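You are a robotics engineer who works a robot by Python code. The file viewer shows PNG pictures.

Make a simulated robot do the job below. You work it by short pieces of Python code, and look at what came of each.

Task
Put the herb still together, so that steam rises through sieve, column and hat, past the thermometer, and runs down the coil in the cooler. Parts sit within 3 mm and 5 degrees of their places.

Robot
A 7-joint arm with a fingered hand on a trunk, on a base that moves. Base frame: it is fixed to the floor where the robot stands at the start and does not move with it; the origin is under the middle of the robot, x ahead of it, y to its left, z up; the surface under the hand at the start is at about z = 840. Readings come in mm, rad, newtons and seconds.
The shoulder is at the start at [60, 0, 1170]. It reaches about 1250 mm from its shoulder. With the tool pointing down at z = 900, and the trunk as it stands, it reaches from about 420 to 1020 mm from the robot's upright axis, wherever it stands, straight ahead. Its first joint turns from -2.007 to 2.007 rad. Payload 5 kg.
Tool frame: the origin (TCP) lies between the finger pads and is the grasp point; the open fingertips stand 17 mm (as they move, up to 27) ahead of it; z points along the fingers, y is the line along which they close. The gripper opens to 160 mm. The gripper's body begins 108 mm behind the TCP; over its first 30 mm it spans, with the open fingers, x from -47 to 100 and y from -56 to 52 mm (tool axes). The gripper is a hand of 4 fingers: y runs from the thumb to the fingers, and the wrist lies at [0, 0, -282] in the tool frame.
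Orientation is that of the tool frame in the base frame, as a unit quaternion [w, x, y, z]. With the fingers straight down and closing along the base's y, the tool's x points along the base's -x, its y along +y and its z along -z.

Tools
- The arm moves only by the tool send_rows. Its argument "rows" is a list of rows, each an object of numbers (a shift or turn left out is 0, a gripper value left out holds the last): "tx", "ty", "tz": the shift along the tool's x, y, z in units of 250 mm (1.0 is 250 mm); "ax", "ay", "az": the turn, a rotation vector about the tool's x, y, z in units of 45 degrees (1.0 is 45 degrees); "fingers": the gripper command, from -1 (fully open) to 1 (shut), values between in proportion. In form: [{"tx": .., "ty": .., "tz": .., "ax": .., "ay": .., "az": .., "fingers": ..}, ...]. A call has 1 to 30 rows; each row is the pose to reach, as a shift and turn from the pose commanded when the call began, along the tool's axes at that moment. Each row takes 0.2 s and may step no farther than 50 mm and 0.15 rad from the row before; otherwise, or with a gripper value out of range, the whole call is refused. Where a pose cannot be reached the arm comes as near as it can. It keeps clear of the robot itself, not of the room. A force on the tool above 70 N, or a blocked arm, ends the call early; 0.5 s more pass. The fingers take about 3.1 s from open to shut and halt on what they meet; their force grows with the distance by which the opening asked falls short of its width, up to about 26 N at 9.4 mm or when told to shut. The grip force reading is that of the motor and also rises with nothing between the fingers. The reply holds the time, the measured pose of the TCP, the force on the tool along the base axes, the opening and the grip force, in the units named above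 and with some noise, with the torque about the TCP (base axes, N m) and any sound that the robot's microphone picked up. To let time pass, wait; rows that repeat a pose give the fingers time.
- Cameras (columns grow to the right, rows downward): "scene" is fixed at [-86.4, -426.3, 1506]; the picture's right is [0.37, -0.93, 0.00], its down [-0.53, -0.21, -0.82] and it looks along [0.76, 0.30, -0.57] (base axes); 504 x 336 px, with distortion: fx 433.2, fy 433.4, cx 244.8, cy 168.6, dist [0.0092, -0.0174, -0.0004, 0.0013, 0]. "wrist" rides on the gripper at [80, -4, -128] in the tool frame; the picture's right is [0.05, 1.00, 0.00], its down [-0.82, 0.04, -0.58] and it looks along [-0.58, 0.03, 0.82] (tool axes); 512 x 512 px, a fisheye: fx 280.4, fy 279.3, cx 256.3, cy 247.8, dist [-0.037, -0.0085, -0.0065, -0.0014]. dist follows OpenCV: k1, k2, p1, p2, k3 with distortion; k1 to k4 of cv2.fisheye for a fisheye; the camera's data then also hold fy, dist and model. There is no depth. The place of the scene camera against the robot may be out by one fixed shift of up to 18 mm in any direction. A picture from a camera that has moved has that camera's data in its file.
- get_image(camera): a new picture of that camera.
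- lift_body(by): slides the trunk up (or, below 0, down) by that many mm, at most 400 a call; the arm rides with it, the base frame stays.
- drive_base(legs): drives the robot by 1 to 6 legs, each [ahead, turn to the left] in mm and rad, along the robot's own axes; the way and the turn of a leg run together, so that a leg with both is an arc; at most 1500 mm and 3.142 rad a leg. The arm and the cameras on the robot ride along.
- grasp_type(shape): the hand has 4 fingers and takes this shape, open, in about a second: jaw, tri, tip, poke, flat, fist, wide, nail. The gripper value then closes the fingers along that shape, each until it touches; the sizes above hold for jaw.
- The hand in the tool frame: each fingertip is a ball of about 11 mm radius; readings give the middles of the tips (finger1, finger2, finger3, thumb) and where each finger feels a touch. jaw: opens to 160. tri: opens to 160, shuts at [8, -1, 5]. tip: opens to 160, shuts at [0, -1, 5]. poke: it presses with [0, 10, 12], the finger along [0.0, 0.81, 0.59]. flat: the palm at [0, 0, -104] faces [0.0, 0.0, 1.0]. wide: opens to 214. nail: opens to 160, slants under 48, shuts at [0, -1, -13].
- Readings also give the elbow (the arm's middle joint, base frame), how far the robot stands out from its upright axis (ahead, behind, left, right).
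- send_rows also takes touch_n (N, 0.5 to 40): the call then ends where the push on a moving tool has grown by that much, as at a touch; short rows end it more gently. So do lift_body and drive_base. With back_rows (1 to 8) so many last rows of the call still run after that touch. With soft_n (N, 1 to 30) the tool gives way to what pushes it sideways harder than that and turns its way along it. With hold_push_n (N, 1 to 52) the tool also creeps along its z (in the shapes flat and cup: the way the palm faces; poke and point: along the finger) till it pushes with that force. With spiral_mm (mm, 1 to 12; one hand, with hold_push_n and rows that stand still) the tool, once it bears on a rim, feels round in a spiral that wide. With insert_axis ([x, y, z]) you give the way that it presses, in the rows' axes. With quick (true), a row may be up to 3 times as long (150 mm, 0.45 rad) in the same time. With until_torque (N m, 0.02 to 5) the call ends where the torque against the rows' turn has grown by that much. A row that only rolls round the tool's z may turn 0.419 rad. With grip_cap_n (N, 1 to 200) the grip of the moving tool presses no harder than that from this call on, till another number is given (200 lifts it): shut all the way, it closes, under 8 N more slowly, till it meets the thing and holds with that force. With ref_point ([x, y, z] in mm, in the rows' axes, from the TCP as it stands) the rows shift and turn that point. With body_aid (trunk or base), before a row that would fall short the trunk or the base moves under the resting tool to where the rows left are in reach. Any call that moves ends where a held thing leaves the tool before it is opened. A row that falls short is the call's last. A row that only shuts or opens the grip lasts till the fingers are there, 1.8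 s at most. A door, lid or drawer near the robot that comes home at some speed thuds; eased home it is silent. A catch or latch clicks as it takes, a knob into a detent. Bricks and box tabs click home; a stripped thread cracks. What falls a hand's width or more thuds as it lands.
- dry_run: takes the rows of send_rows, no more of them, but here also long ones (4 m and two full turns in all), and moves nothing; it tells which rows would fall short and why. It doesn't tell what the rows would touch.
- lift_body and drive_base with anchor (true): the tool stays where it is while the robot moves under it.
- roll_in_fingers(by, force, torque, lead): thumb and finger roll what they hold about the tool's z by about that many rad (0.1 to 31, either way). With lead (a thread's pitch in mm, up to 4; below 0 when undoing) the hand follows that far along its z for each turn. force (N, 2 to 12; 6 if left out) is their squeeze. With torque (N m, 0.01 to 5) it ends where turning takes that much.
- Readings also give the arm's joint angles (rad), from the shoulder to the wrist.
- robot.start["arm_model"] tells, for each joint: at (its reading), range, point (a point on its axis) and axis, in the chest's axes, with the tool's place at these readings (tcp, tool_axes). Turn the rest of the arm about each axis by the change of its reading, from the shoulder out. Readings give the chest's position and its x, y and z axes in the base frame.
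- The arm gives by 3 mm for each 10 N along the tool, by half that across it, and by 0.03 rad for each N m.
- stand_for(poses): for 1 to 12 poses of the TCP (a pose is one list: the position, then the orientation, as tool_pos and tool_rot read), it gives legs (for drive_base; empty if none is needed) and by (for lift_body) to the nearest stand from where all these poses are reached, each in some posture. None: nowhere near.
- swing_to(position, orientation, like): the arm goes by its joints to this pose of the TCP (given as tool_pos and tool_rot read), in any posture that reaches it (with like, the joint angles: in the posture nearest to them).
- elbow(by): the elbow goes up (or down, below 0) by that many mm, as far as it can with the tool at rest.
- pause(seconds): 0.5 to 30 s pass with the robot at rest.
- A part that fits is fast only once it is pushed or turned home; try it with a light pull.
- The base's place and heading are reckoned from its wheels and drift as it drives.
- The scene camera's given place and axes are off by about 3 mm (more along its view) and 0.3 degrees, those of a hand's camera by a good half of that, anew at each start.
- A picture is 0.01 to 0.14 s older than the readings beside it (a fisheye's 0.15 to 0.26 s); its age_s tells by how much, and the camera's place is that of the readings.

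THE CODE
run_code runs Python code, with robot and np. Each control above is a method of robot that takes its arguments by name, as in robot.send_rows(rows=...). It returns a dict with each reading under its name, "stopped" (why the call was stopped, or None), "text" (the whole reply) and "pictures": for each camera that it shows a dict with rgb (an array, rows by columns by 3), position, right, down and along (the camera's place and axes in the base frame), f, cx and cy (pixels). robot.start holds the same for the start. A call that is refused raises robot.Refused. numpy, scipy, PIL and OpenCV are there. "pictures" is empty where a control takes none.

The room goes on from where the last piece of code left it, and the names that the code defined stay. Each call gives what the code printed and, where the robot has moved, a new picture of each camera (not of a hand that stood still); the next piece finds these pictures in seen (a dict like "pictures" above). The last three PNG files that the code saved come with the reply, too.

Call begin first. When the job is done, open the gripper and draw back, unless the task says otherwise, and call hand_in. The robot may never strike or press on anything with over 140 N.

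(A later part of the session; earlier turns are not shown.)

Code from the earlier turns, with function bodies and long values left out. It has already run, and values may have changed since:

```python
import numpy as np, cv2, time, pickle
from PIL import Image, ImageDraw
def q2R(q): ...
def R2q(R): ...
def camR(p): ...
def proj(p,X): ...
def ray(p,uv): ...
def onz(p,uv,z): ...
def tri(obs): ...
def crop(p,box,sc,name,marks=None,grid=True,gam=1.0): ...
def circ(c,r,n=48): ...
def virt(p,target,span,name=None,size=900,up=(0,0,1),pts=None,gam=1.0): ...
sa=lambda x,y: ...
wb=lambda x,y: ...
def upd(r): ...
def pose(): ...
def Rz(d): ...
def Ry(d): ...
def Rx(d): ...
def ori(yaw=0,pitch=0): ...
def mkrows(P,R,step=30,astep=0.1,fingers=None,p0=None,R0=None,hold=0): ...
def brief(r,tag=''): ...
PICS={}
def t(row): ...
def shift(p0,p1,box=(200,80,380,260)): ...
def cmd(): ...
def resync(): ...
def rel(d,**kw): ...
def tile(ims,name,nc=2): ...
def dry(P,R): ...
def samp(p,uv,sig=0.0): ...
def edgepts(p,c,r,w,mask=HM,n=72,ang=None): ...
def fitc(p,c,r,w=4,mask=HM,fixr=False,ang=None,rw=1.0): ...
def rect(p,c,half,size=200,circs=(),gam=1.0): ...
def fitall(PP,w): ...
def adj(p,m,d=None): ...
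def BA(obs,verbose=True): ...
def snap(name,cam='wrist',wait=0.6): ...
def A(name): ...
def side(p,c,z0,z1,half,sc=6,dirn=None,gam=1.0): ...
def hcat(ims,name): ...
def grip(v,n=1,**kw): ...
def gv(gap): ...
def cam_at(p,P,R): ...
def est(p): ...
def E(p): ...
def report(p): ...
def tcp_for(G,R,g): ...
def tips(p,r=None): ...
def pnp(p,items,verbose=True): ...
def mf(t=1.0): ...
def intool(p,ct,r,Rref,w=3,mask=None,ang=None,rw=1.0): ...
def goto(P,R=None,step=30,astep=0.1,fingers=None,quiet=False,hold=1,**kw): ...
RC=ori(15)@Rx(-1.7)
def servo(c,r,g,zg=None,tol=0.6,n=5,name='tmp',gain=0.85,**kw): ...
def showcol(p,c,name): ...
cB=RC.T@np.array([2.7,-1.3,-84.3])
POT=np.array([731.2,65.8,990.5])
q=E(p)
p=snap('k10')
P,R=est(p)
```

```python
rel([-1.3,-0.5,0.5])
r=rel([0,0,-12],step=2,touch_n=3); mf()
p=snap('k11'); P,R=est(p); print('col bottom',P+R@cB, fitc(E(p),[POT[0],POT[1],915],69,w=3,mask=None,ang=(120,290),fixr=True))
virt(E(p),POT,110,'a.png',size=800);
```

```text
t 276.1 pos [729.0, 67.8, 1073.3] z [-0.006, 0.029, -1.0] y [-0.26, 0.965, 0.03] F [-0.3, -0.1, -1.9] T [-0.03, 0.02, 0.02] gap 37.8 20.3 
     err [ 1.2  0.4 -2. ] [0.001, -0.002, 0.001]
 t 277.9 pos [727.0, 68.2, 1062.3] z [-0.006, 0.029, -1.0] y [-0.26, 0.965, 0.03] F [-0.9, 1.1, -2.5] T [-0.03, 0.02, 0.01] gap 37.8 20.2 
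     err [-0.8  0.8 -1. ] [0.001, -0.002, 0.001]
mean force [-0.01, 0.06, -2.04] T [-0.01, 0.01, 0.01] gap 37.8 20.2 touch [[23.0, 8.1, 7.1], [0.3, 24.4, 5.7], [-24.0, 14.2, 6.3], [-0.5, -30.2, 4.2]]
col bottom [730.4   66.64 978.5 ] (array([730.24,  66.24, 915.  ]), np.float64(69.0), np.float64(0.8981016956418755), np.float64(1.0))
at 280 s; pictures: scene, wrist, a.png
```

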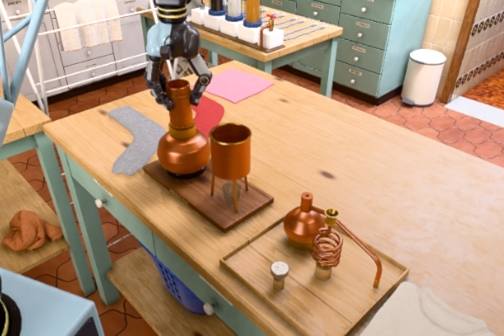

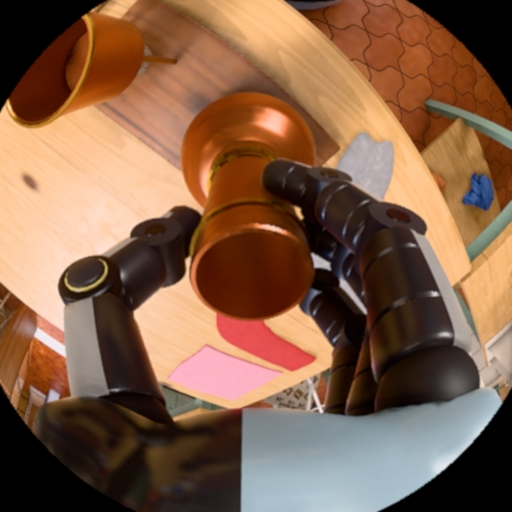

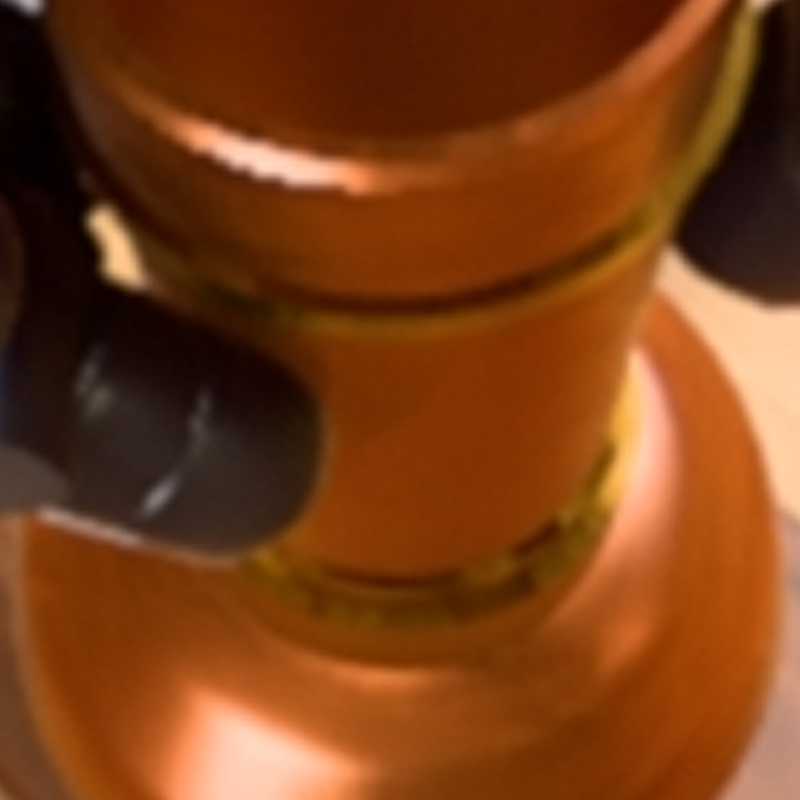

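```python
r=rel([0,0,-13],step=1.5,touch_n=4); mf()
p=snap('k12'); P,R=est(p); print('col bottom',P+R@cB, fitc(E(p),[POT[0],POT[1],915],69,w=3,mask=None,ang=(120,290),fixr=True))
print(intool(p,[2.3,-1.5,36.3],24.8,RC))
```

```text
t 281.3 pos [729.0, 67.7, 1057.2] z [-0.008, 0.029, -1.0] y [-0.26, 0.965, 0.03] F [0.5, 1.1, -1.6] T [-0.01, 0.03, 0.0] gap 37.8 19.9 STOP:stopped in row 6: the force on the tool changed by as much as was asked; the commanded pose now lies on the row's line, as far along as the tool got
     err [1.2 0.3 0. ] [0.001, 0.0, 0.001]
mean force [0.12, 0.24, -2.07] T [0.03, 0.01, 0.03] gap 37.8 19.3 touch [[23.7, 8.3, 7.3], [0.6, 25.2, 5.1], [-24.5, 14.7, 5.8], [-1.7, -29.5, 4.0]]
col bottom [731.79  66.18 972.99] (array([731.2,  65.8, 915. ]), np.float64(69.0), np.float64(0.9056460063107785), np.float64(1.0))
(array([ 2.19, -0.69, 36.3 ]), np.float64(26.1), np.float64(0.713998208189159), np.float64(1.0))
at 283 s; pictures: scene, wrist
```

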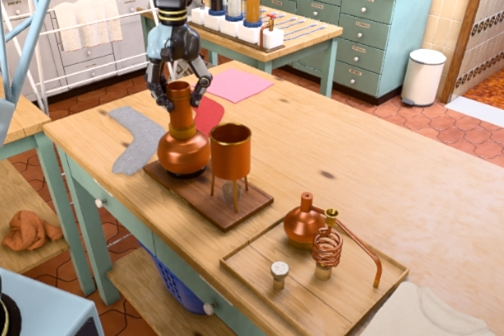

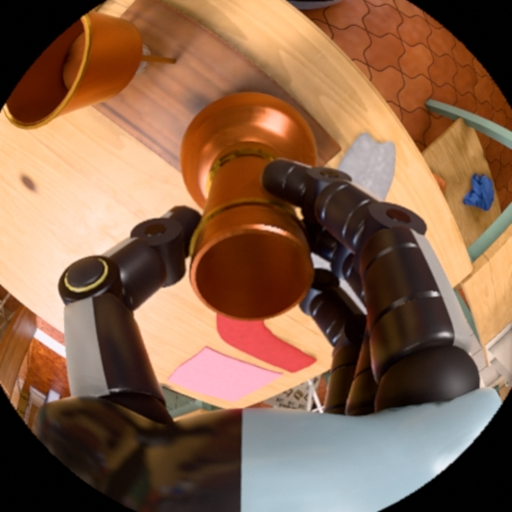

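```python
for i in range(3):
    r=rel([0,0,-1.0],step=1); f=mf()
    if f[2]>3: break
p=snap('k13'); P,R=est(p); print('col bottom',P+R@cB)
```

```text
t 283.4 pos [729.1, 68.0, 1056.9] z [-0.006, 0.029, -1.0] y [-0.26, 0.965, 0.03] F [0.1, 0.0, -0.6] T [-0.04, 0.01, 0.01] gap 37.8 19.7 
     err [1.3 0.6 0.7] [0.001, -0.002, 0.001]
mean force [-0.63, 0.48, -0.55] T [-0.01, 0.04, -0.02] gap 37.8 19.9 touch [[23.1, 7.5, 6.5], [-0.1, 24.6, 5.0], [-24.2, 13.5, 5.9], [-0.7, -30.0, 4.5]]
 t 284.9 pos [729.4, 67.7, 1056.7] z [-0.006, 0.028, -1.0] y [-0.26, 0.965, 0.028] F [-0.4, 0.5, 2.6] T [-0.07, 0.02, -0.05] gap 38.8 20.0 
     err [1.6 0.3 1.5] [-0.001, -0.002, 0.001]
mean force [-0.41, 1.42, 2.37] T [0.01, 0.0, -0.01] gap 38.6 19.6 touch [[23.5, 8.7, 6.6], [-0.5, 24.9, 5.4], [-24.5, 14.0, 6.4], [-1.0, -30.3, 4.2]]
 t 286.4 pos [728.0, 67.6, 1055.9] z [-0.005, 0.026, -1.0] y [-0.262, 0.965, 0.026] F [-0.7, 1.3, 4.0] T [-0.07, 0.0, 0.0] gap 38.6 19.9 
     err [0.2 0.2 1.7] [-0.003, -0.002, 0.003]
mean force [-0.23, 1.07, 4.82] T [-0.07, 0.02, -0.01] gap 38.6 20.5 touch [[22.5, 8.6, 7.7], [-0.3, 24.8, 5.3], [-25.3, 13.7, 5.2], [-1.6, -29.8, 4.0]]
col bottom [730.74  65.91 971.55]
at 288 s; pictures: scene, wrist
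```

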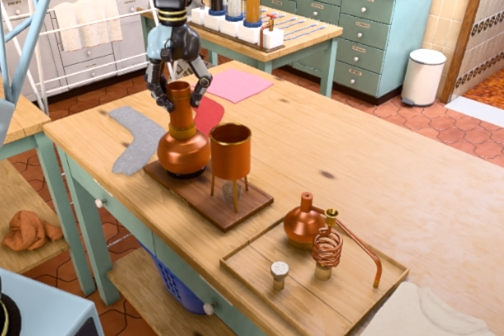

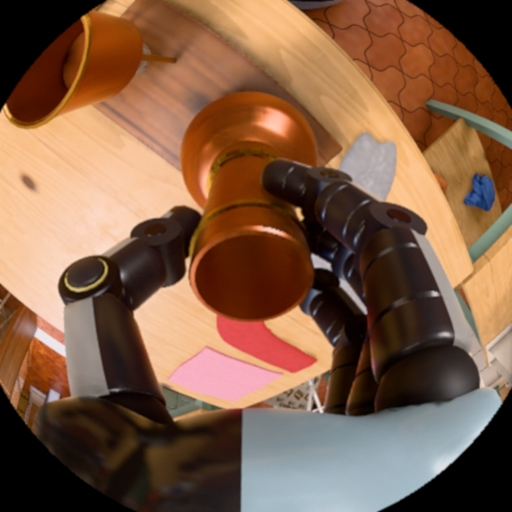

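```python
rel([0,0,1.3],step=1); mf()
r=grip(gv(50),3); brief(r)
r=grip(gv(90),3); brief(r); print(r['fingertips'],r.get('touch'))
rel([0,0,90],step=10,touch_n=5)
goto([731,66,1180],ori(15),quiet=True)
p=snap('k14')
goto([808,87,1180],ori(15)); p2=snap('k15')
CT_=np.array([731,66,1092.])
for k in ['k14','k15']: print(fitc(E(k),CT_,24.7,w=3,mask=None))
hcat([rect(E('k14'),CT_,40,600,[(CT_,24.7),(CT_,27.6)]),rect(E('k15'),CT_,40,600,[(CT_,24.7),(CT_,27.6)],gam=0.7)],'a.png')
```

```text
t 288.7 pos [726.9, 67.6, 1056.2] z [-0.005, 0.026, -1.0] y [-0.262, 0.965, 0.026] F [1.1, 1.6, 2.2] T [-0.04, -0.01, 0.01] gap 38.6 20.4 
     err [-0.9  0.2  0.7] [-0.003, -0.002, 0.003]
mean force [0.79, 1.03, 2.7] T [-0.07, -0.04, 0.01] gap 38.6 20.3 touch [[22.8, 7.9, 7.3], [0.3, 25.2, 5.4], [-25.0, 13.1, 5.4], [-0.9, -29.9, 4.2]]
 t 292.1 pos [727.2, 67.3, 1056.3] z [-0.008, 0.027, -1.0] y [-0.26, 0.965, 0.028] F [0.0, -1.9, -0.7] T [-0.01, 0.0, -0.01] gap 53.0 2.6 
 t 293.4 pos [727.1, 67.7, 1056.2] z [-0.008, 0.027, -1.0] y [-0.26, 0.965, 0.028] F [0.7, -0.6, -0.6] T [0.0, 0.0, 0.01] gap 89.0 0.2 
[[29.7, 54.7, 6.0], [0.6, 55.3, 5.2], [-29.5, 54.7, 6.3], [0.2, -57.5, 4.4]] None
 t 297.4 pos [725.8, 67.5, 1144.6] z [-0.006, 0.029, -1.0] y [-0.26, 0.965, 0.03] F [0.7, 0.2, -0.2] T [-0.03, -0.03, -0.02] gap 89.0 0.1 
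     err [-2.   0.1 -0.9] [0.001, -0.002, 0.001]
 t 300.3 pos [806.2, 85.8, 1178.7] z [-0.004, 0.001, -1.0] y [-0.26, 0.966, 0.003] F [0.2, 0.5, 0.7] T [-0.01, -0.02, 0.0] gap 89.0 0.1 
     err [-1.8 -1.2 -1.3] [0.001, 0.004, 0.001]
(array([ 729.21,   68.2 , 1092.  ]), np.float64(26.0), np.float64(0.7784910439414703), np.float64(1.0))
(array([ 729.99,   66.31, 1092.  ]), np.float64(24.912499999999998), np.float64(0.9601843274961079), np.float64(1.0))
at 301 s; pictures: scene, wrist, a.png
```

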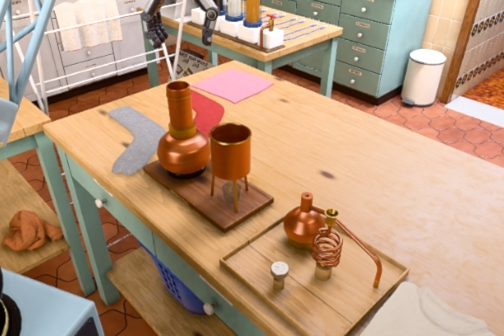

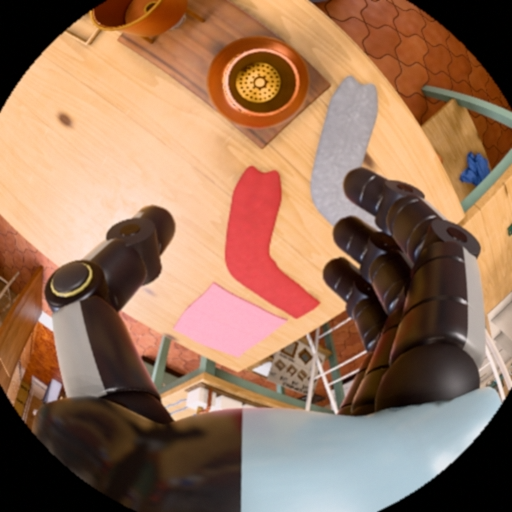

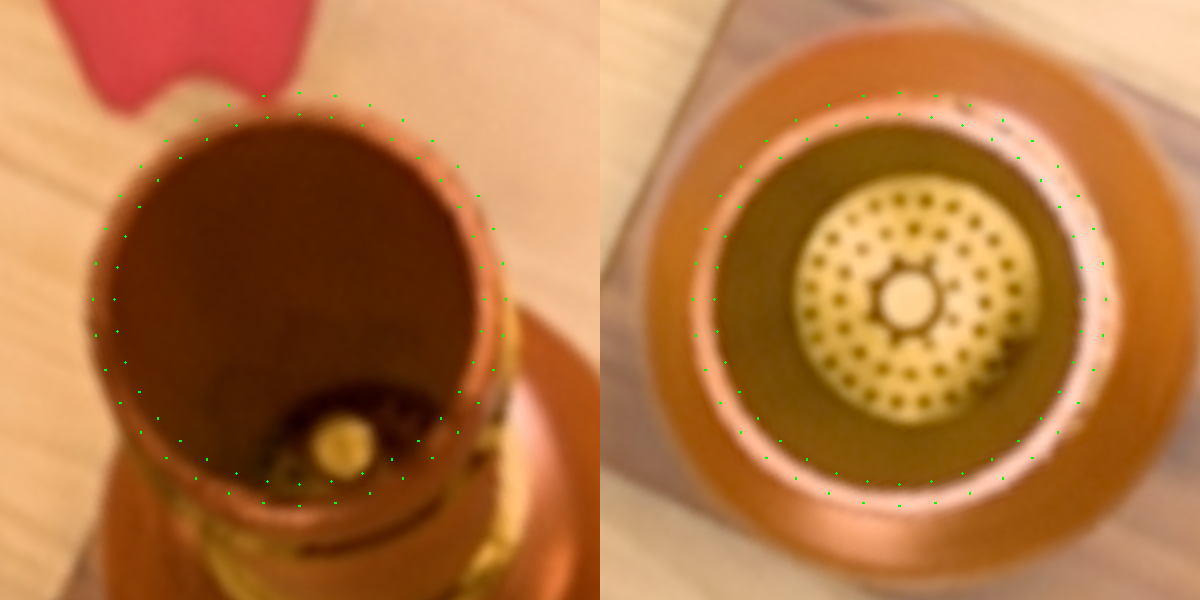

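```python
FUN=np.array([520.4,-348.9,1008.])
ims=[]
for v in ['W0','e3','e6','d10','e0','c1']:
    c=np.array([520.4,-348.9,877]); ims.append(rect(A(v),c,32,400,[(c,9.5),(c-[0,0,3],15.5)],gam=0.8)); ImageDraw.Draw(ims[-1]).text((2,2),v,fill=(0,0,255))
tile(ims,'a.png',3)
hcat([side(E(v),FUN,825,1020,32,6) for v in ['s1','s2','k1']]+[side(A('c4'),FUN,825,1020,32,6)],'b.png')
```

```text
at 301 s; pictures: a.png, b.png
```

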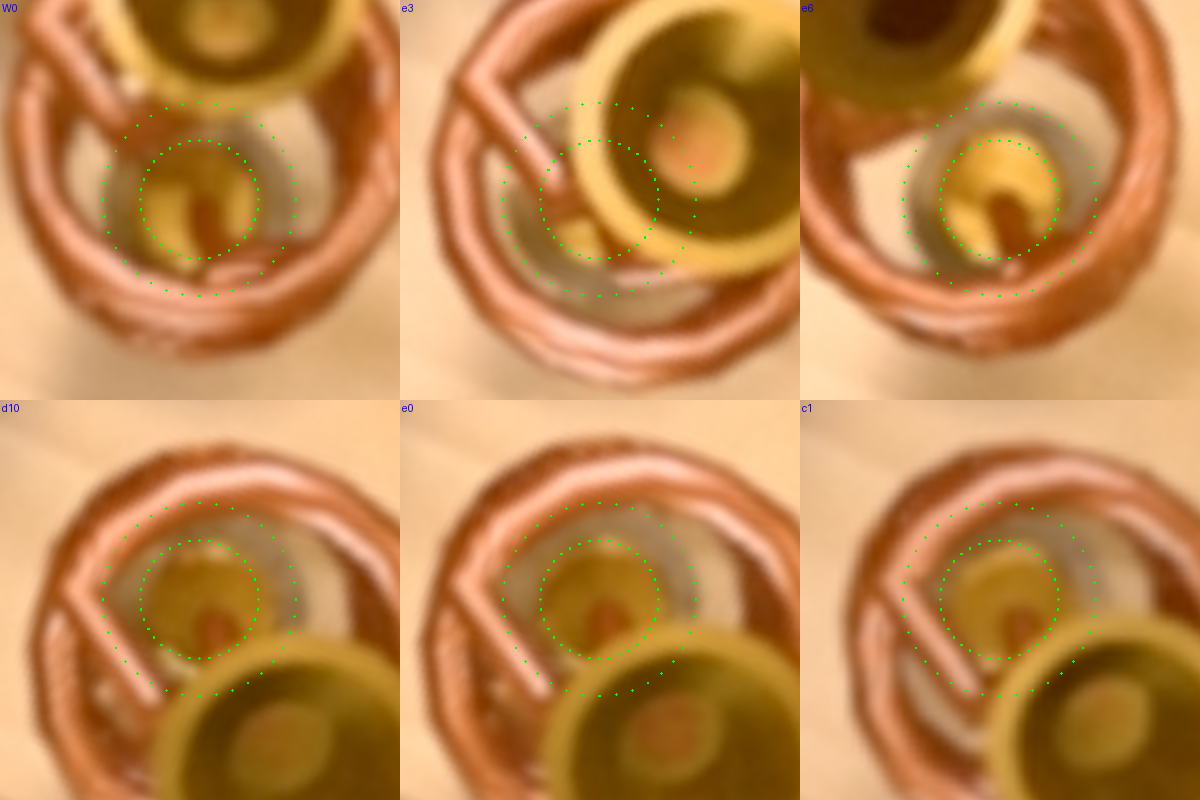

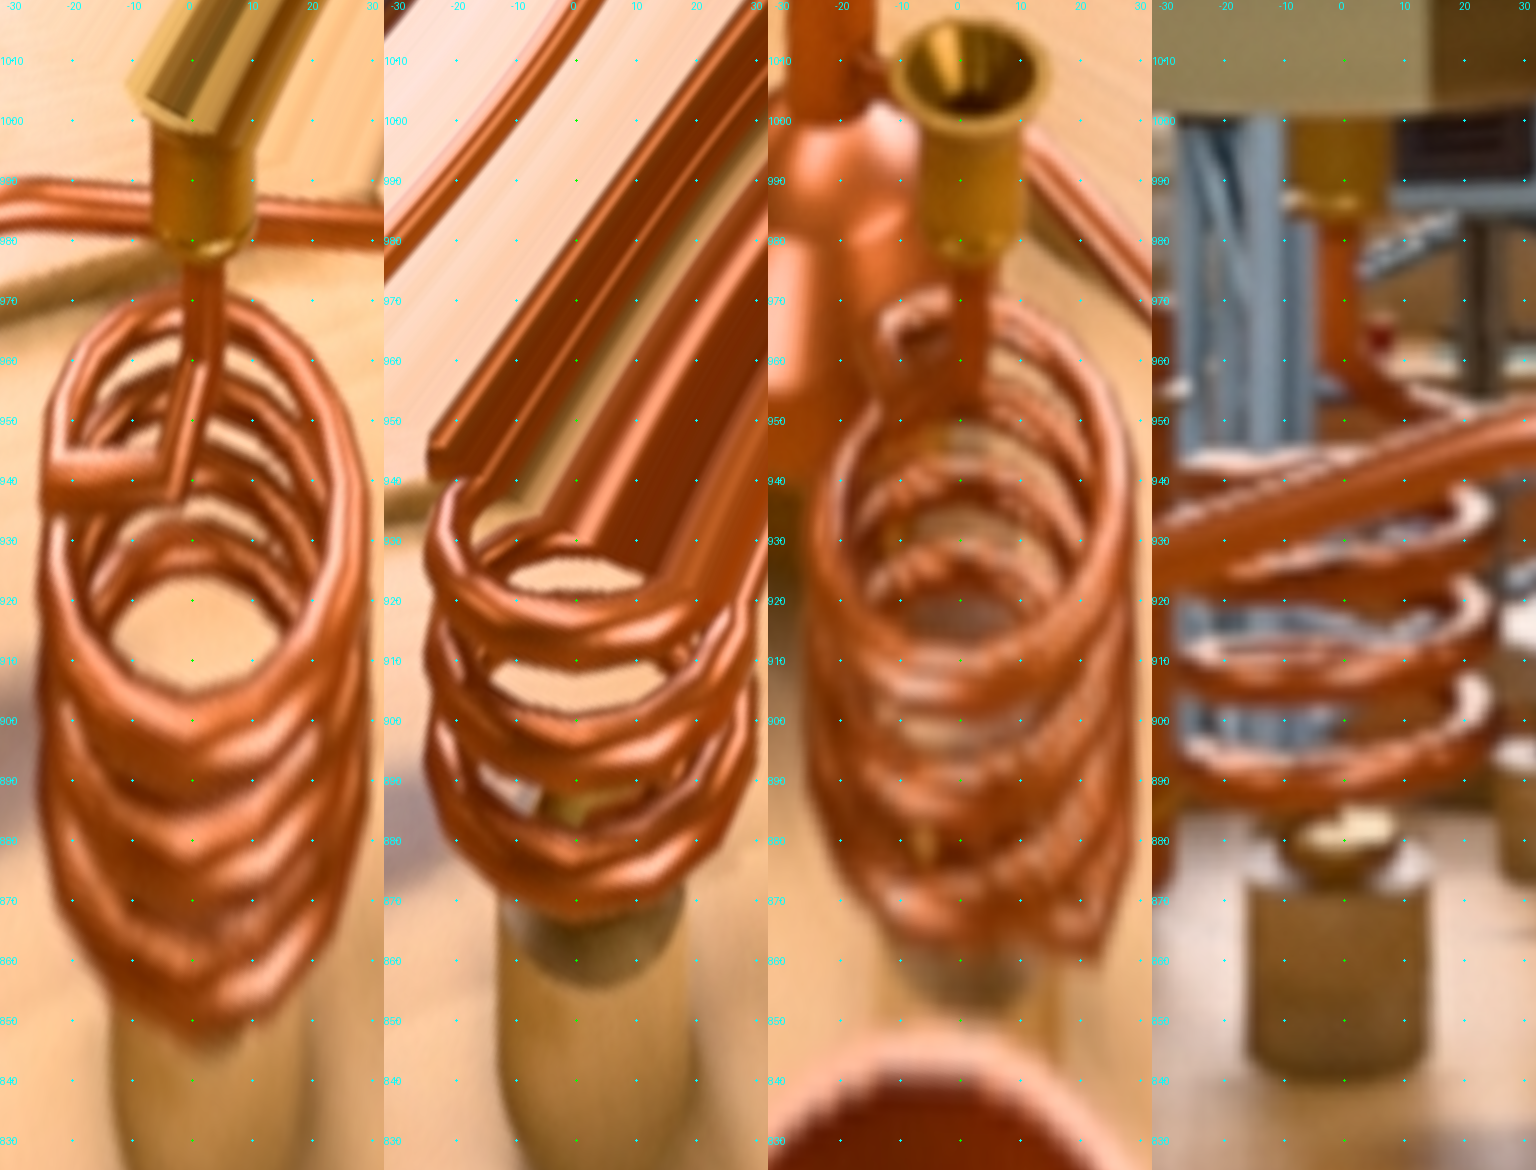

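```python
RF=ori(35)@Rx(-3.0); gF=[0,-1.1,4.9]
goto([740,20,1200],ori(15),quiet=True)
goto([520,-349,1150],RF,step=30)
upd(robot.grasp_type(shape='tip')); grip(gv(50),2)
goto(tcp_for([520.4,-349,1040],RF,gF),RF,step=15)
p=snap('n1'); report(p); q=E(p); print(fitc(q,FUN,13.4,w=3,mask=None)); P,R=est(p); print(P+R@gF)
hcat([rect(q,FUN,20,600,[(FUN,13.4)]),virt(q,[520.4,-349,960],120,size=600)['im']],'a.png')
```

```text
t 305.7 pos [523.3, -349.9, 1150.9] z [-0.028, 0.042, -0.999] y [-0.572, 0.819, 0.05] F [-0.3, -0.4, 0.1] T [0.03, 0.01, 0.01] gap 89.0 0.0 
     err [ 3.3 -0.9  0.9] [-0.001, -0.002, -0.002]
 t 311.9 pos [519.1, -350.2, 1044.5] z [-0.03, 0.041, -0.999] y [-0.572, 0.819, 0.051] F [-0.2, -0.2, 0.1] T [-0.03, -0.02, 0.03] gap 49.8 0.0 
     err [-0.82 -1.89 -0.45] [-0.002, -0.0, -0.001]
est [ 519.7  -348.96 1044.46] cmd [ 519.92 -348.31 1044.95] diff [-0.21 -0.65 -0.49] rot [-2.1 -2.7 -1.7]
(array([ 521.34, -350.96, 1008.  ]), np.float64(12.125), np.float64(0.6685736736458092), np.float64(1.0))
[ 520.2  -349.66 1039.51]
at 313 s; pictures: scene, wrist, a.png
```

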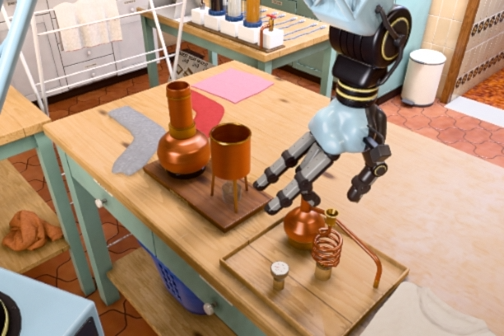

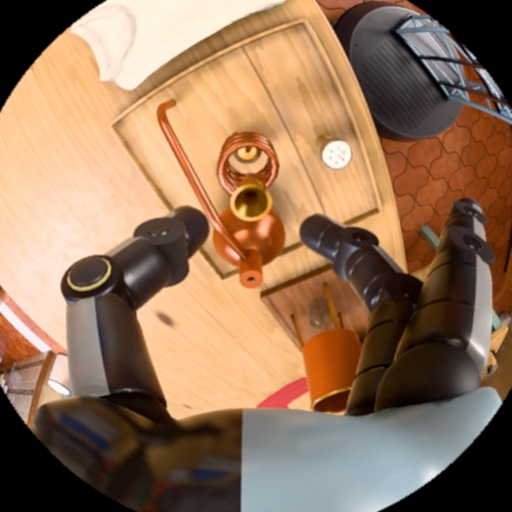

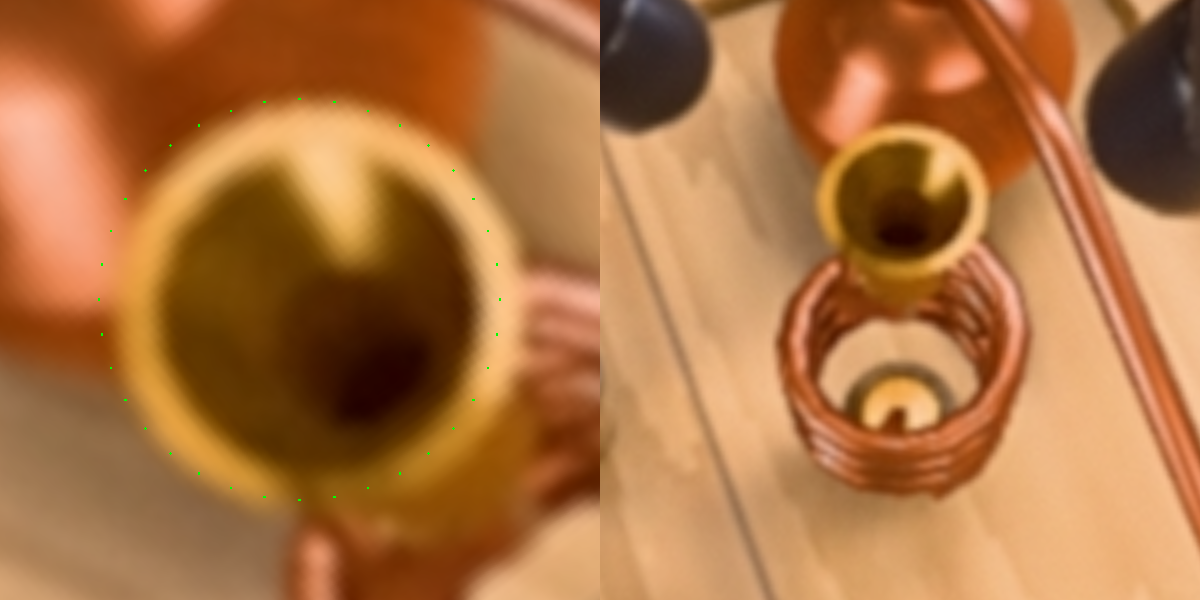

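```python
rel([-0.2,-0.5,-47.5],step=6,touch_n=3)
FUN=np.array([520.1,-349.8,1008.])
p=servo(FUN,10.5,gF,zg=992,name='n2',rw=0.5,tol=0.5)
q=E(p); f=fitc(q,FUN,10.5,w=3,mask=None,rw=0.5); P,R=est(p); G=P+R@gF
hcat([rect(q,FUN,20,600,[(f[0],f[1]),(f[0],13.6)]),virt(q,[520.4,-349,960],140,size=600,pts=np.vstack([circ([G[0],G[1],z],r) for z,r in [(1008,13.6),(881,9.5)]]+[tips(p)]))['im']],'a.png')
```

```text
t 314.8 pos [519.9, -351.7, 997.7] z [-0.03, 0.041, -0.999] y [-0.572, 0.819, 0.051] F [-0.9, 0.1, -0.1] T [-0.01, 0.01, 0.0] gap 49.8 0.0 
     err [ 0.18 -2.89  0.25] [-0.002, -0.0, -0.001]
0 fit [ 519.56 -350.18 1008.  ] 10.89 0.74 pt [ 520.22 -350.86  992.37] d [-0.66  0.68 -0.37]
1 fit [ 519.55 -350.07 1008.  ] 10.9 0.83 pt [ 518.45 -350.15  992.26] d [ 1.1   0.08 -0.26]
2 fit [ 519.49 -349.99 1008.  ] 10.87 0.78 pt [ 519.44 -349.86  992.71] d [ 0.04 -0.13 -0.71]
at 318 s; pictures: scene, wrist, a.png
```

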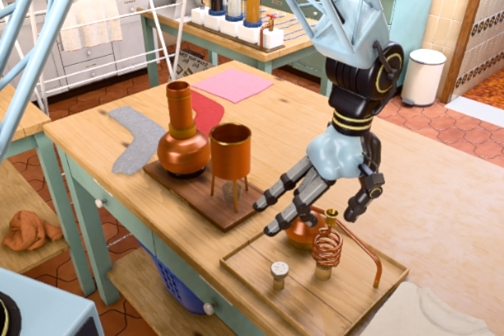

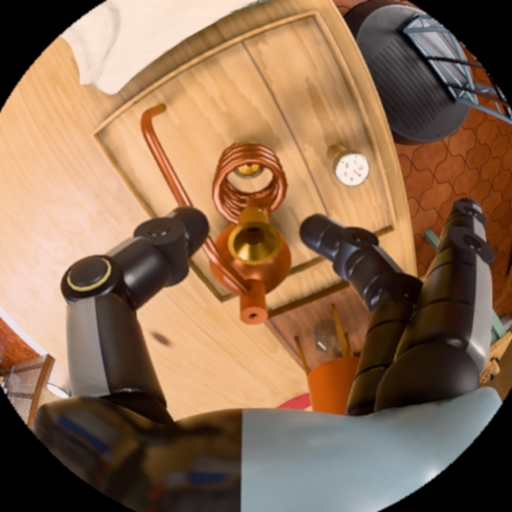

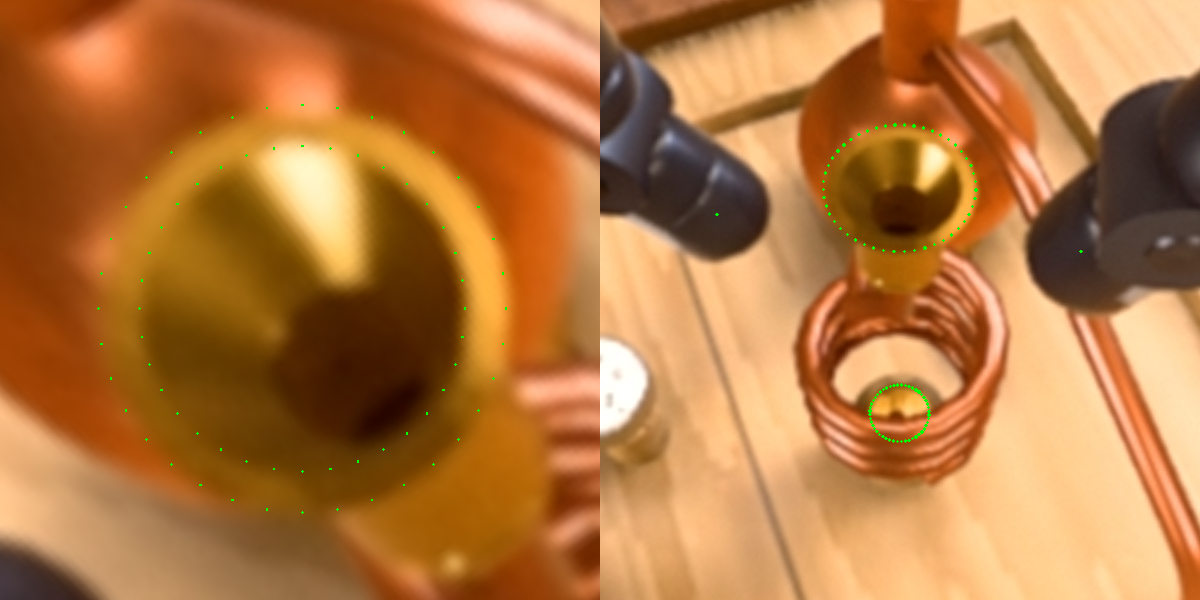

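```python
r=grip(gv(25),2); brief(r)
r=grip(1,8,grip_cap_n=16); brief(r); print(r['fingertips'],r.get('touch'))
p=snap('n3'); P,R=est(p); q=E(p); G=P+R@gF
print(shift(PICS['n2'],p,(212,138,290,185)),shift(PICS['n2'],p,(238,228,272,262)), shift(PICS['n2'],p,(300,120,380,200)))
def showcoil(p):
    q=cam_at(p,np.zeros(3),RF); G=RF@gF
    return virt(q,G+[0,0,-40],120,size=700,pts=np.vstack([circ(G+[0,0,z],r) for z,r in [(15.3,13.6),(-111.7,9.5)]]))['im']
hcat([showcoil(PICS['n2']),showcoil(p)],'a.png')
```

```text
t 319.9 pos [519.0, -349.0, 998.0] z [-0.03, 0.041, -0.999] y [-0.572, 0.819, 0.051] F [-0.7, -1.3, 0.3] T [-0.02, 0.03, 0.02] gap 25.4 0.0 
 t 322.4 pos [519.0, -349.0, 997.6] z [-0.03, 0.041, -0.999] y [-0.572, 0.819, 0.051] F [0.4, 0.4, 0.5] T [-0.03, -0.02, 0.02] gap 14.0 15.9 
[[29.9, 94.4, 4.8], [-0.6, 17.1, 5.9], [-29.9, 95.5, 4.9], [0.1, -17.9, 4.3]] [None, [1.1, 9.5, 4.7], None, [0.0, -7.5, 3.2]]
[1.14 0.32] [3.3  1.14] [0.11 0.11]
at 323 s; pictures: scene, wrist, a.png
```

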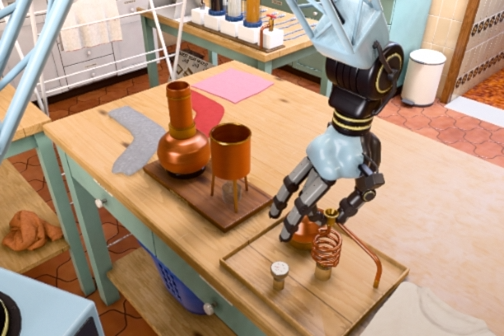

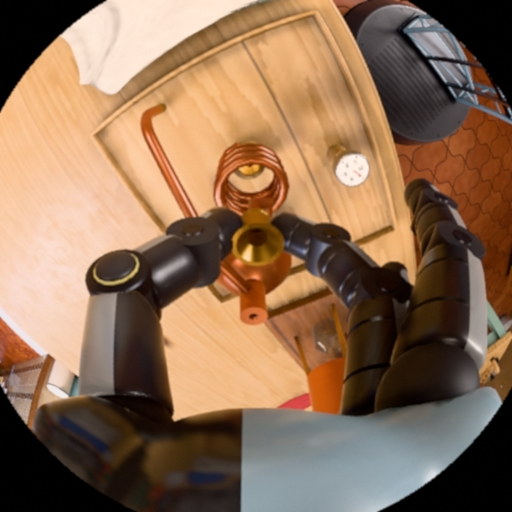

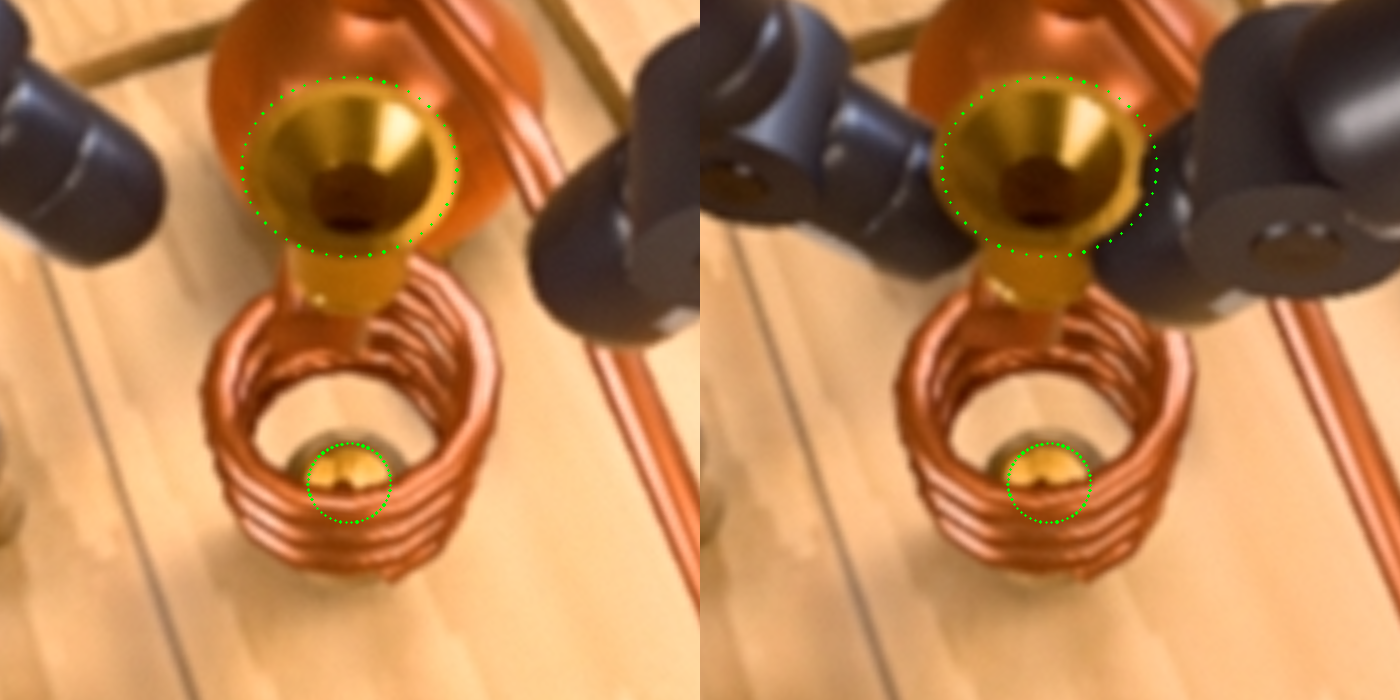

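```python
rel([0,0,8],step=2); f=mf()
if np.linalg.norm(f)<4:
    rel([0,0,14],step=3); f=mf()
if np.linalg.norm(f)<4:
    rel([0,0,20],step=4); f=mf()
p=snap('n4'); sc=snap('n4s','scene',0)
hcat([showcoil(PICS['n3']),showcoil(p)],'a.png')
crop(sc,(290,170,370,290),8,'b.png');
```

```text
t 324.2 pos [518.5, -347.5, 1004.7] z [-0.027, 0.04, -0.999] y [-0.57, 0.82, 0.048] F [-0.2, 0.0, -0.5] T [0.02, 0.0, -0.01] gap 14.0 15.9 
     err [-1.59  0.66 -0.21] [-0.003, -0.003, -0.003]
mean force [-0.06, -0.07, -0.97] T [0.02, 0.02, 0.01] gap 14.0 15.8 touch [None, [-0.1, 9.5, 5.0], None, [0.7, -7.3, 3.6]]
 t 326.4 pos [520.0, -349.7, 1018.6] z [-0.028, 0.042, -0.999] y [-0.572, 0.819, 0.05] F [-0.4, -0.4, -2.4] T [0.0, 0.0, 0.02] gap 14.0 15.9 
     err [-0.09 -1.54 -0.31] [-0.001, -0.002, -0.002]
mean force [-0.25, -0.27, -1.26] T [-0.01, -0.02, 0.02] gap 14.0 15.8 touch [None, [-1.6, 10.2, 5.2], None, [0.5, -7.7, 4.4]]
 t 328.7 pos [521.5, -349.1, 1038.9] z [-0.027, 0.038, -0.999] y [-0.572, 0.819, 0.046] F [-0.6, 0.8, -1.3] T [0.0, -0.01, -0.03] gap 14.0 16.1 
     err [ 1.41 -0.94 -0.01] [-0.005, -0.003, -0.002]
mean force [-0.02, -0.08, -1.16] T [0.02, -0.03, 0.02] gap 14.0 16.3 touch [None, [-1.1, 10.0, 4.9], None, [0.6, -8.3, 4.5]]
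at 330 s; pictures: scene, wrist, a.png, b.png
```

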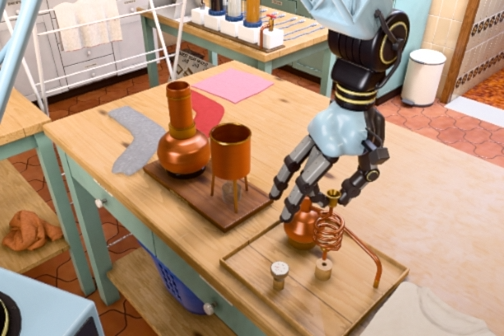

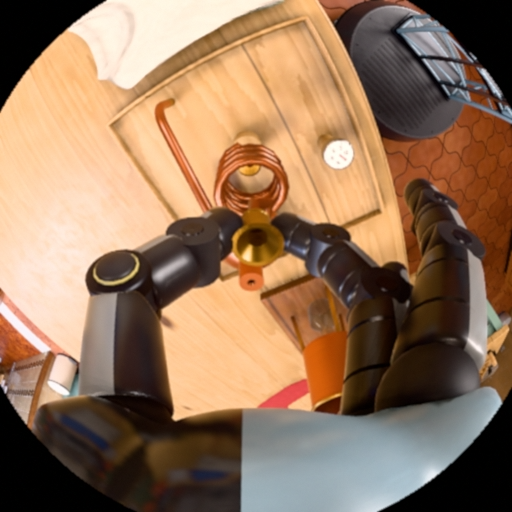

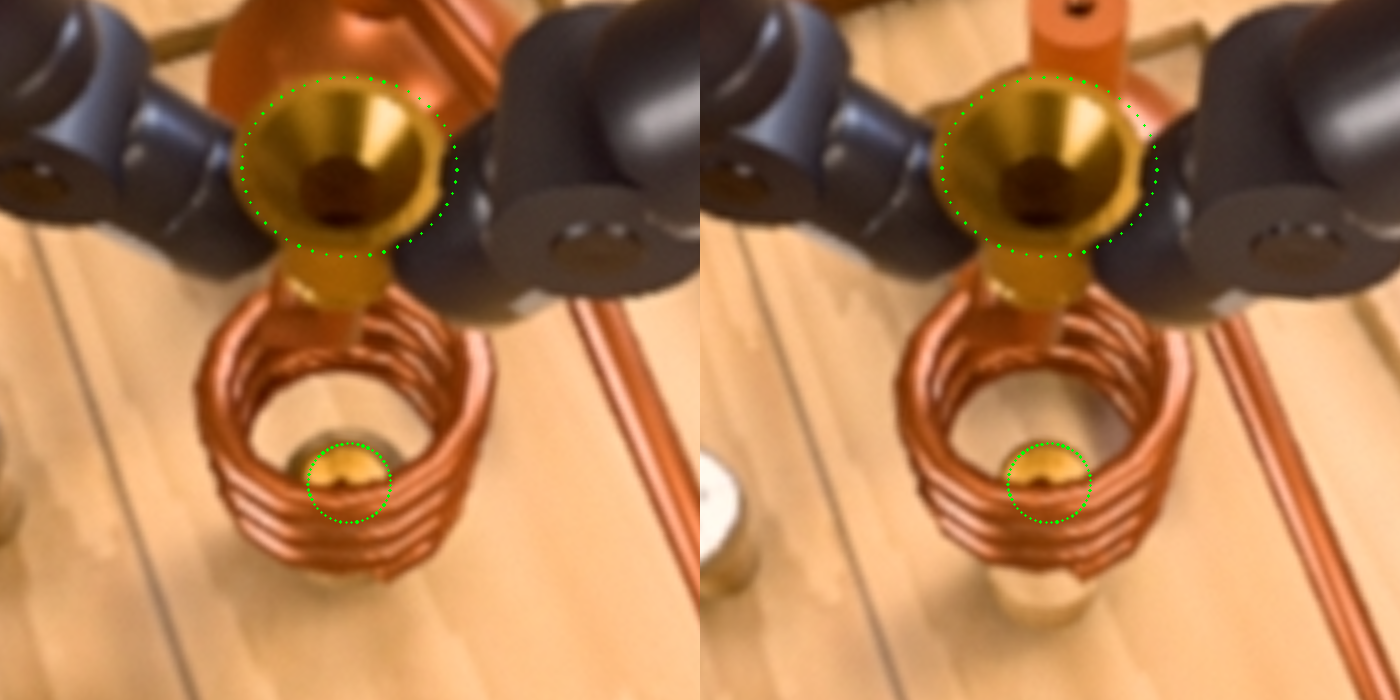

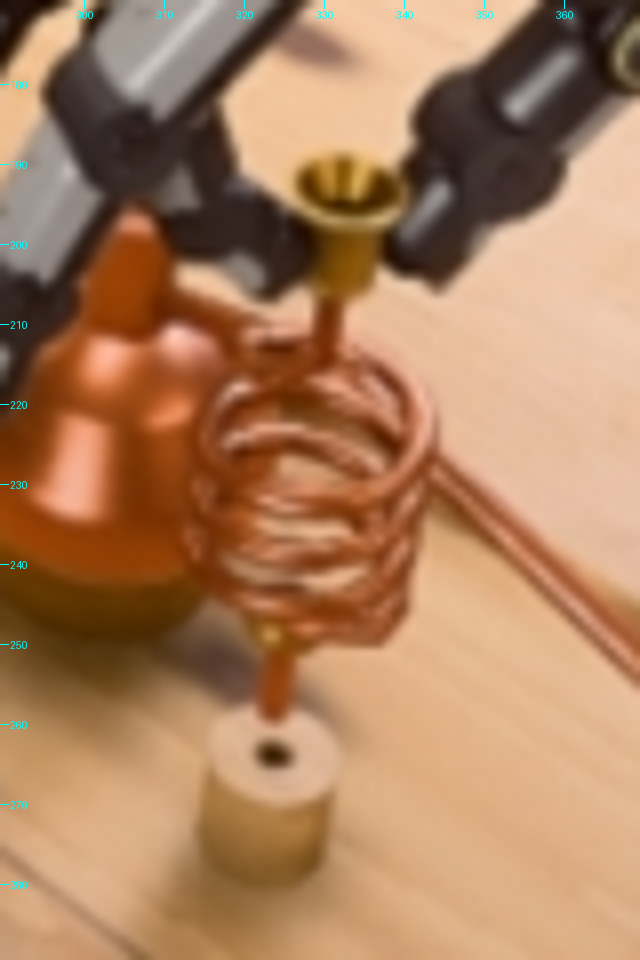

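```python
tT=RF.T@(RF@gF+np.array([0.2,0.5,-144.7]))   # outlet tip in the tool frame
BUSH=np.array([654.5,-97.2,957.])
rel([0,0,185],step=25,quiet=True)
goto(tcp_for([BUSH[0],BUSH[1],1075],RF,tT),RF,step=20)
goto(tcp_for([BUSH[0],BUSH[1],1020],RF,tT),RF,step=10,touch_n=3)
p=snap('n5'); report(p); P,R=est(p); q=E(p); print('tip',P+R@tT)
print(shift(PICS['n4'],p,(222,140,280,160)))
COOL=np.array([654.5,-97.2,1042.])
hcat([rect(q,COOL,55,700,[(COOL,46.5),(COOL,42)]),showcoil(p)],'a.png')
```

```text
t 336.0 pos [651.1, -96.4, 1224.3] z [-0.027, 0.04, -0.999] y [-0.57, 0.82, 0.048] F [-0.6, 0.3, -0.5] T [-0.01, 0.01, 0.02] gap 13.9 15.5 
     err [-2.72  0.61 -0.35] [-0.003, -0.003, -0.003]
 t 338.6 pos [652.6, -97.0, 1169.2] z [-0.032, 0.042, -0.999] y [-0.571, 0.819, 0.053] F [-0.1, -0.4, -1.7] T [0.02, 0.04, -0.01] gap 13.9 16.1 
     err [-1.22  0.01 -0.45] [-0.001, 0.002, -0.001]
est [ 653.92  -97.22 1169.01] cmd [ 653.82  -97.01 1169.65] diff [ 0.1  -0.21 -0.64] rot [-2.4 -3.1 -1.2]
tip [ 655.06  -97.76 1019.37]
[-5.6   1.93]
at 339 s; pictures: scene, wrist, a.png
```

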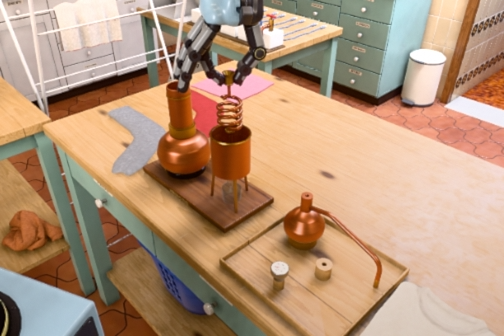

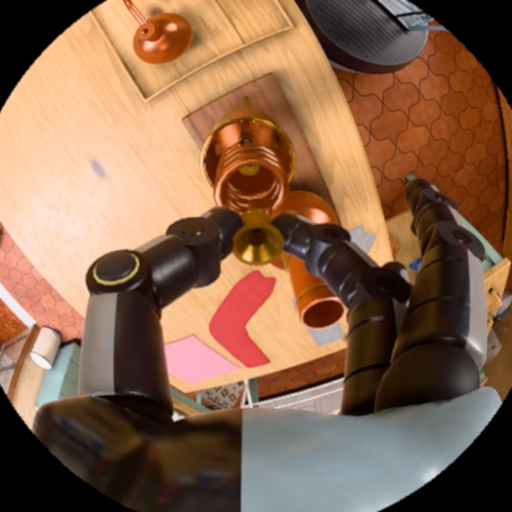

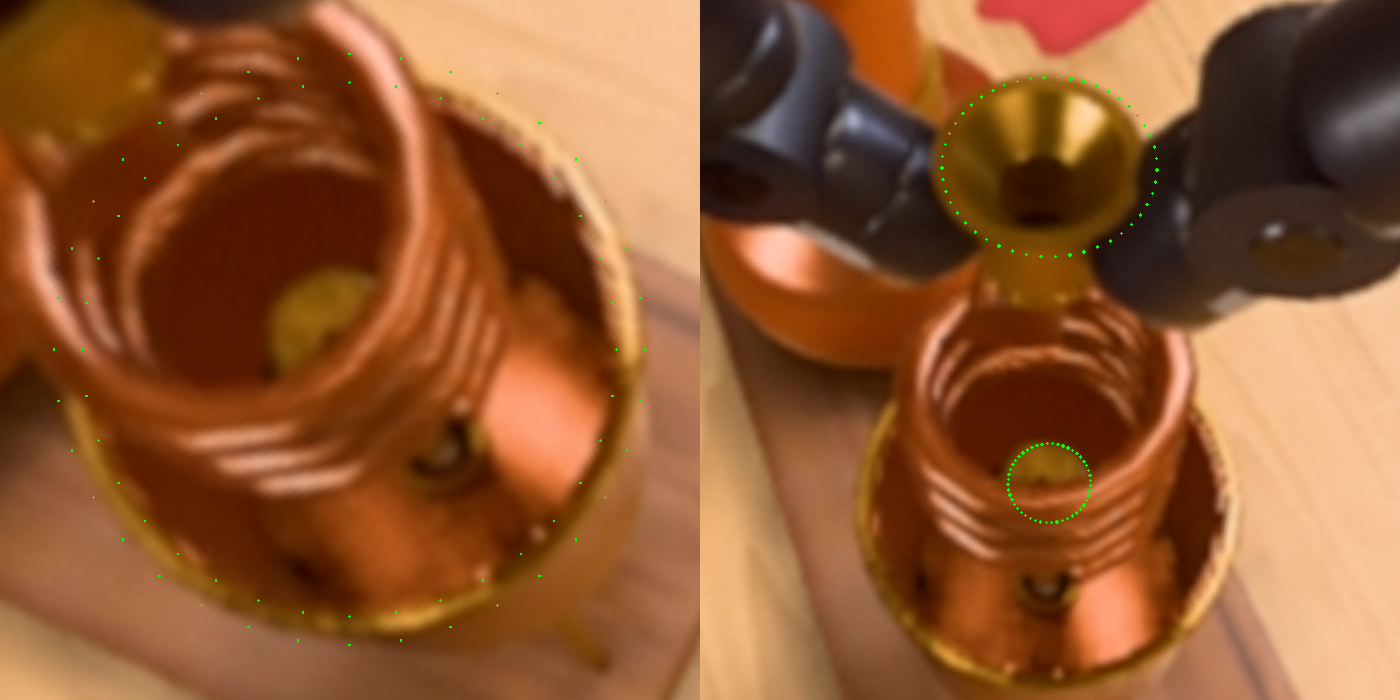

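```python
rel([-0.3,0.2,-55],step=6,touch_n=2.5)
def coolfit(p):
    q=E(p); f=fitc(q,COOL,45.5,w=2.5,mask=None,ang=(120,310),rw=0.6); P,R=est(p)
    print('cooler',f[0],round(f[1],2),round(f[2],2),'tip',P+R@tT); return f
p=snap('n6'); report(p); f=coolfit(p); coolfit(PICS['n5'])
hcat([rect(E(p),COOL,55,700,[(f[0],f[1])]),showcoil(p)],'a.png')
```

```text
t 342.0 pos [654.0, -98.1, 1114.5] z [-0.032, 0.042, -0.999] y [-0.571, 0.819, 0.053] F [0.7, -0.5, -1.0] T [-0.01, 0.0, -0.02] gap 13.9 15.8 
     err [ 0.48 -1.29 -0.15] [-0.001, 0.002, -0.001]
est [ 653.75  -97.14 1114.54] cmd [ 653.52  -96.81 1114.65] diff [ 0.23 -0.33 -0.11] rot [-1.3 -3.  -1. ]
cooler [ 655.35  -96.71 1042.  ] 45.86 0.65 tip [654.88 -97.52 964.89]
cooler [ 655.55  -96.3  1042.  ] 45.98 0.7 tip [ 655.06  -97.76 1019.37]
at 343 s; pictures: scene, wrist, a.png
```

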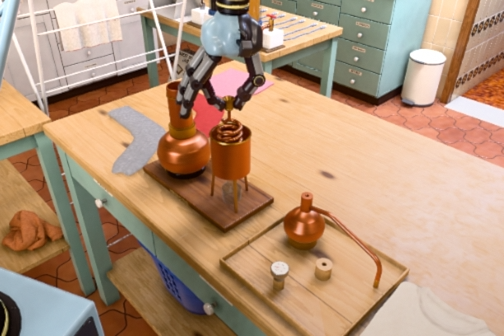

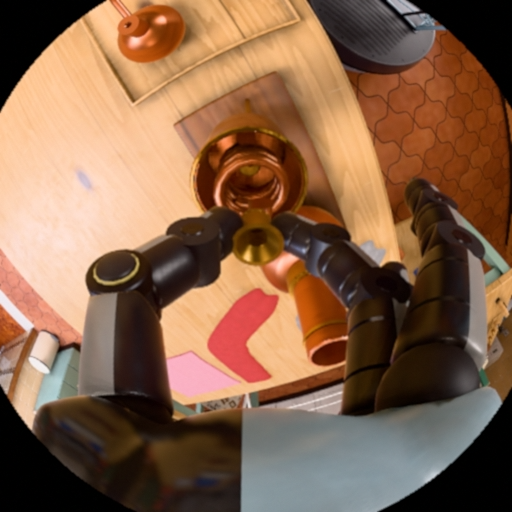

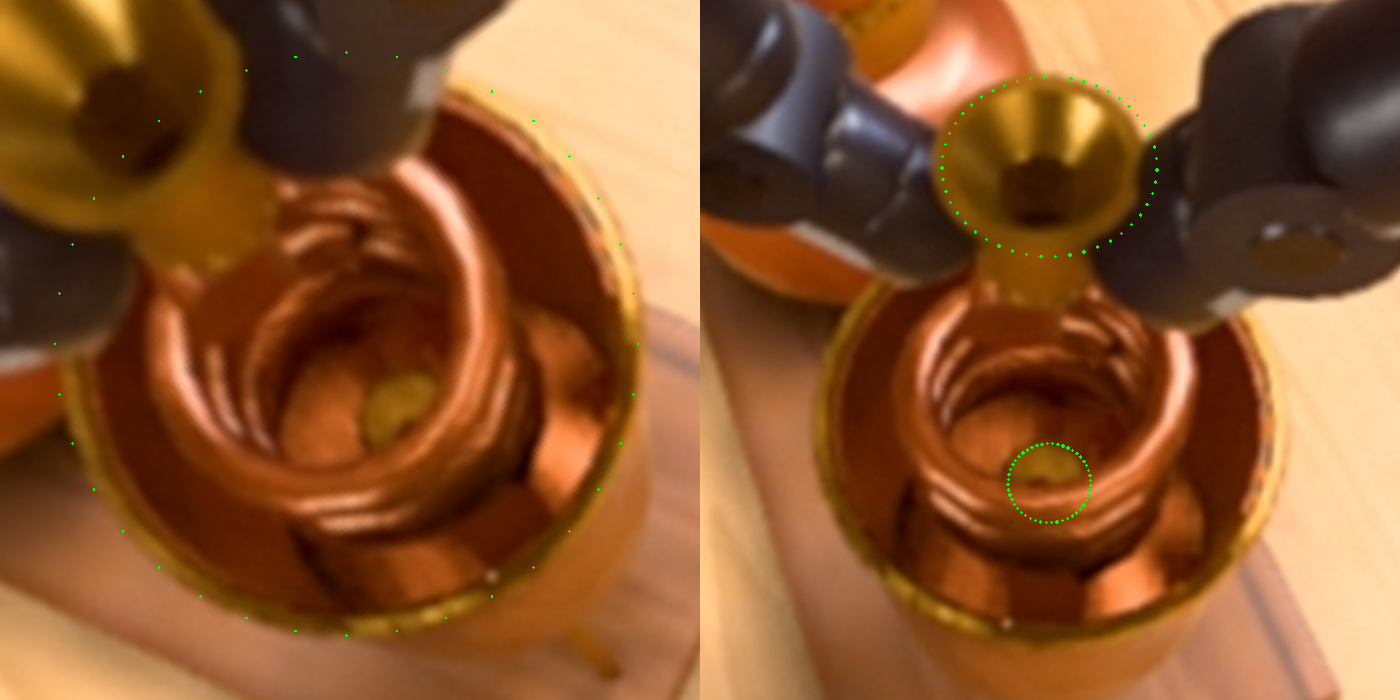

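```python
rel([0.1,0.3,0],quiet=True)
r=rel([0,0,-22],step=2,touch_n=2.5); mf()
p=snap('n7'); f=coolfit(p)
hcat([showcoil(PICS['n6']),showcoil(p)],'a.png')
```

```text
t 345.7 pos [651.7, -96.8, 1092.8] z [-0.032, 0.042, -0.999] y [-0.571, 0.819, 0.053] F [-0.3, -0.3, -2.2] T [0.01, 0.04, -0.03] gap 13.9 16.4 
     err [-1.92 -0.29  0.15] [-0.001, 0.002, -0.001]
mean force [-0.15, -0.19, -0.93] T [0.01, -0.01, 0.0] gap 13.9 15.8 touch [None, [-1.2, 9.8, 4.5], None, [0.4, -7.2, 3.4]]
cooler [ 654.16  -95.84 1042.  ] 45.65 0.71 tip [653.76 -97.11 942.57]
at 347 s; pictures: scene, wrist, a.png
```

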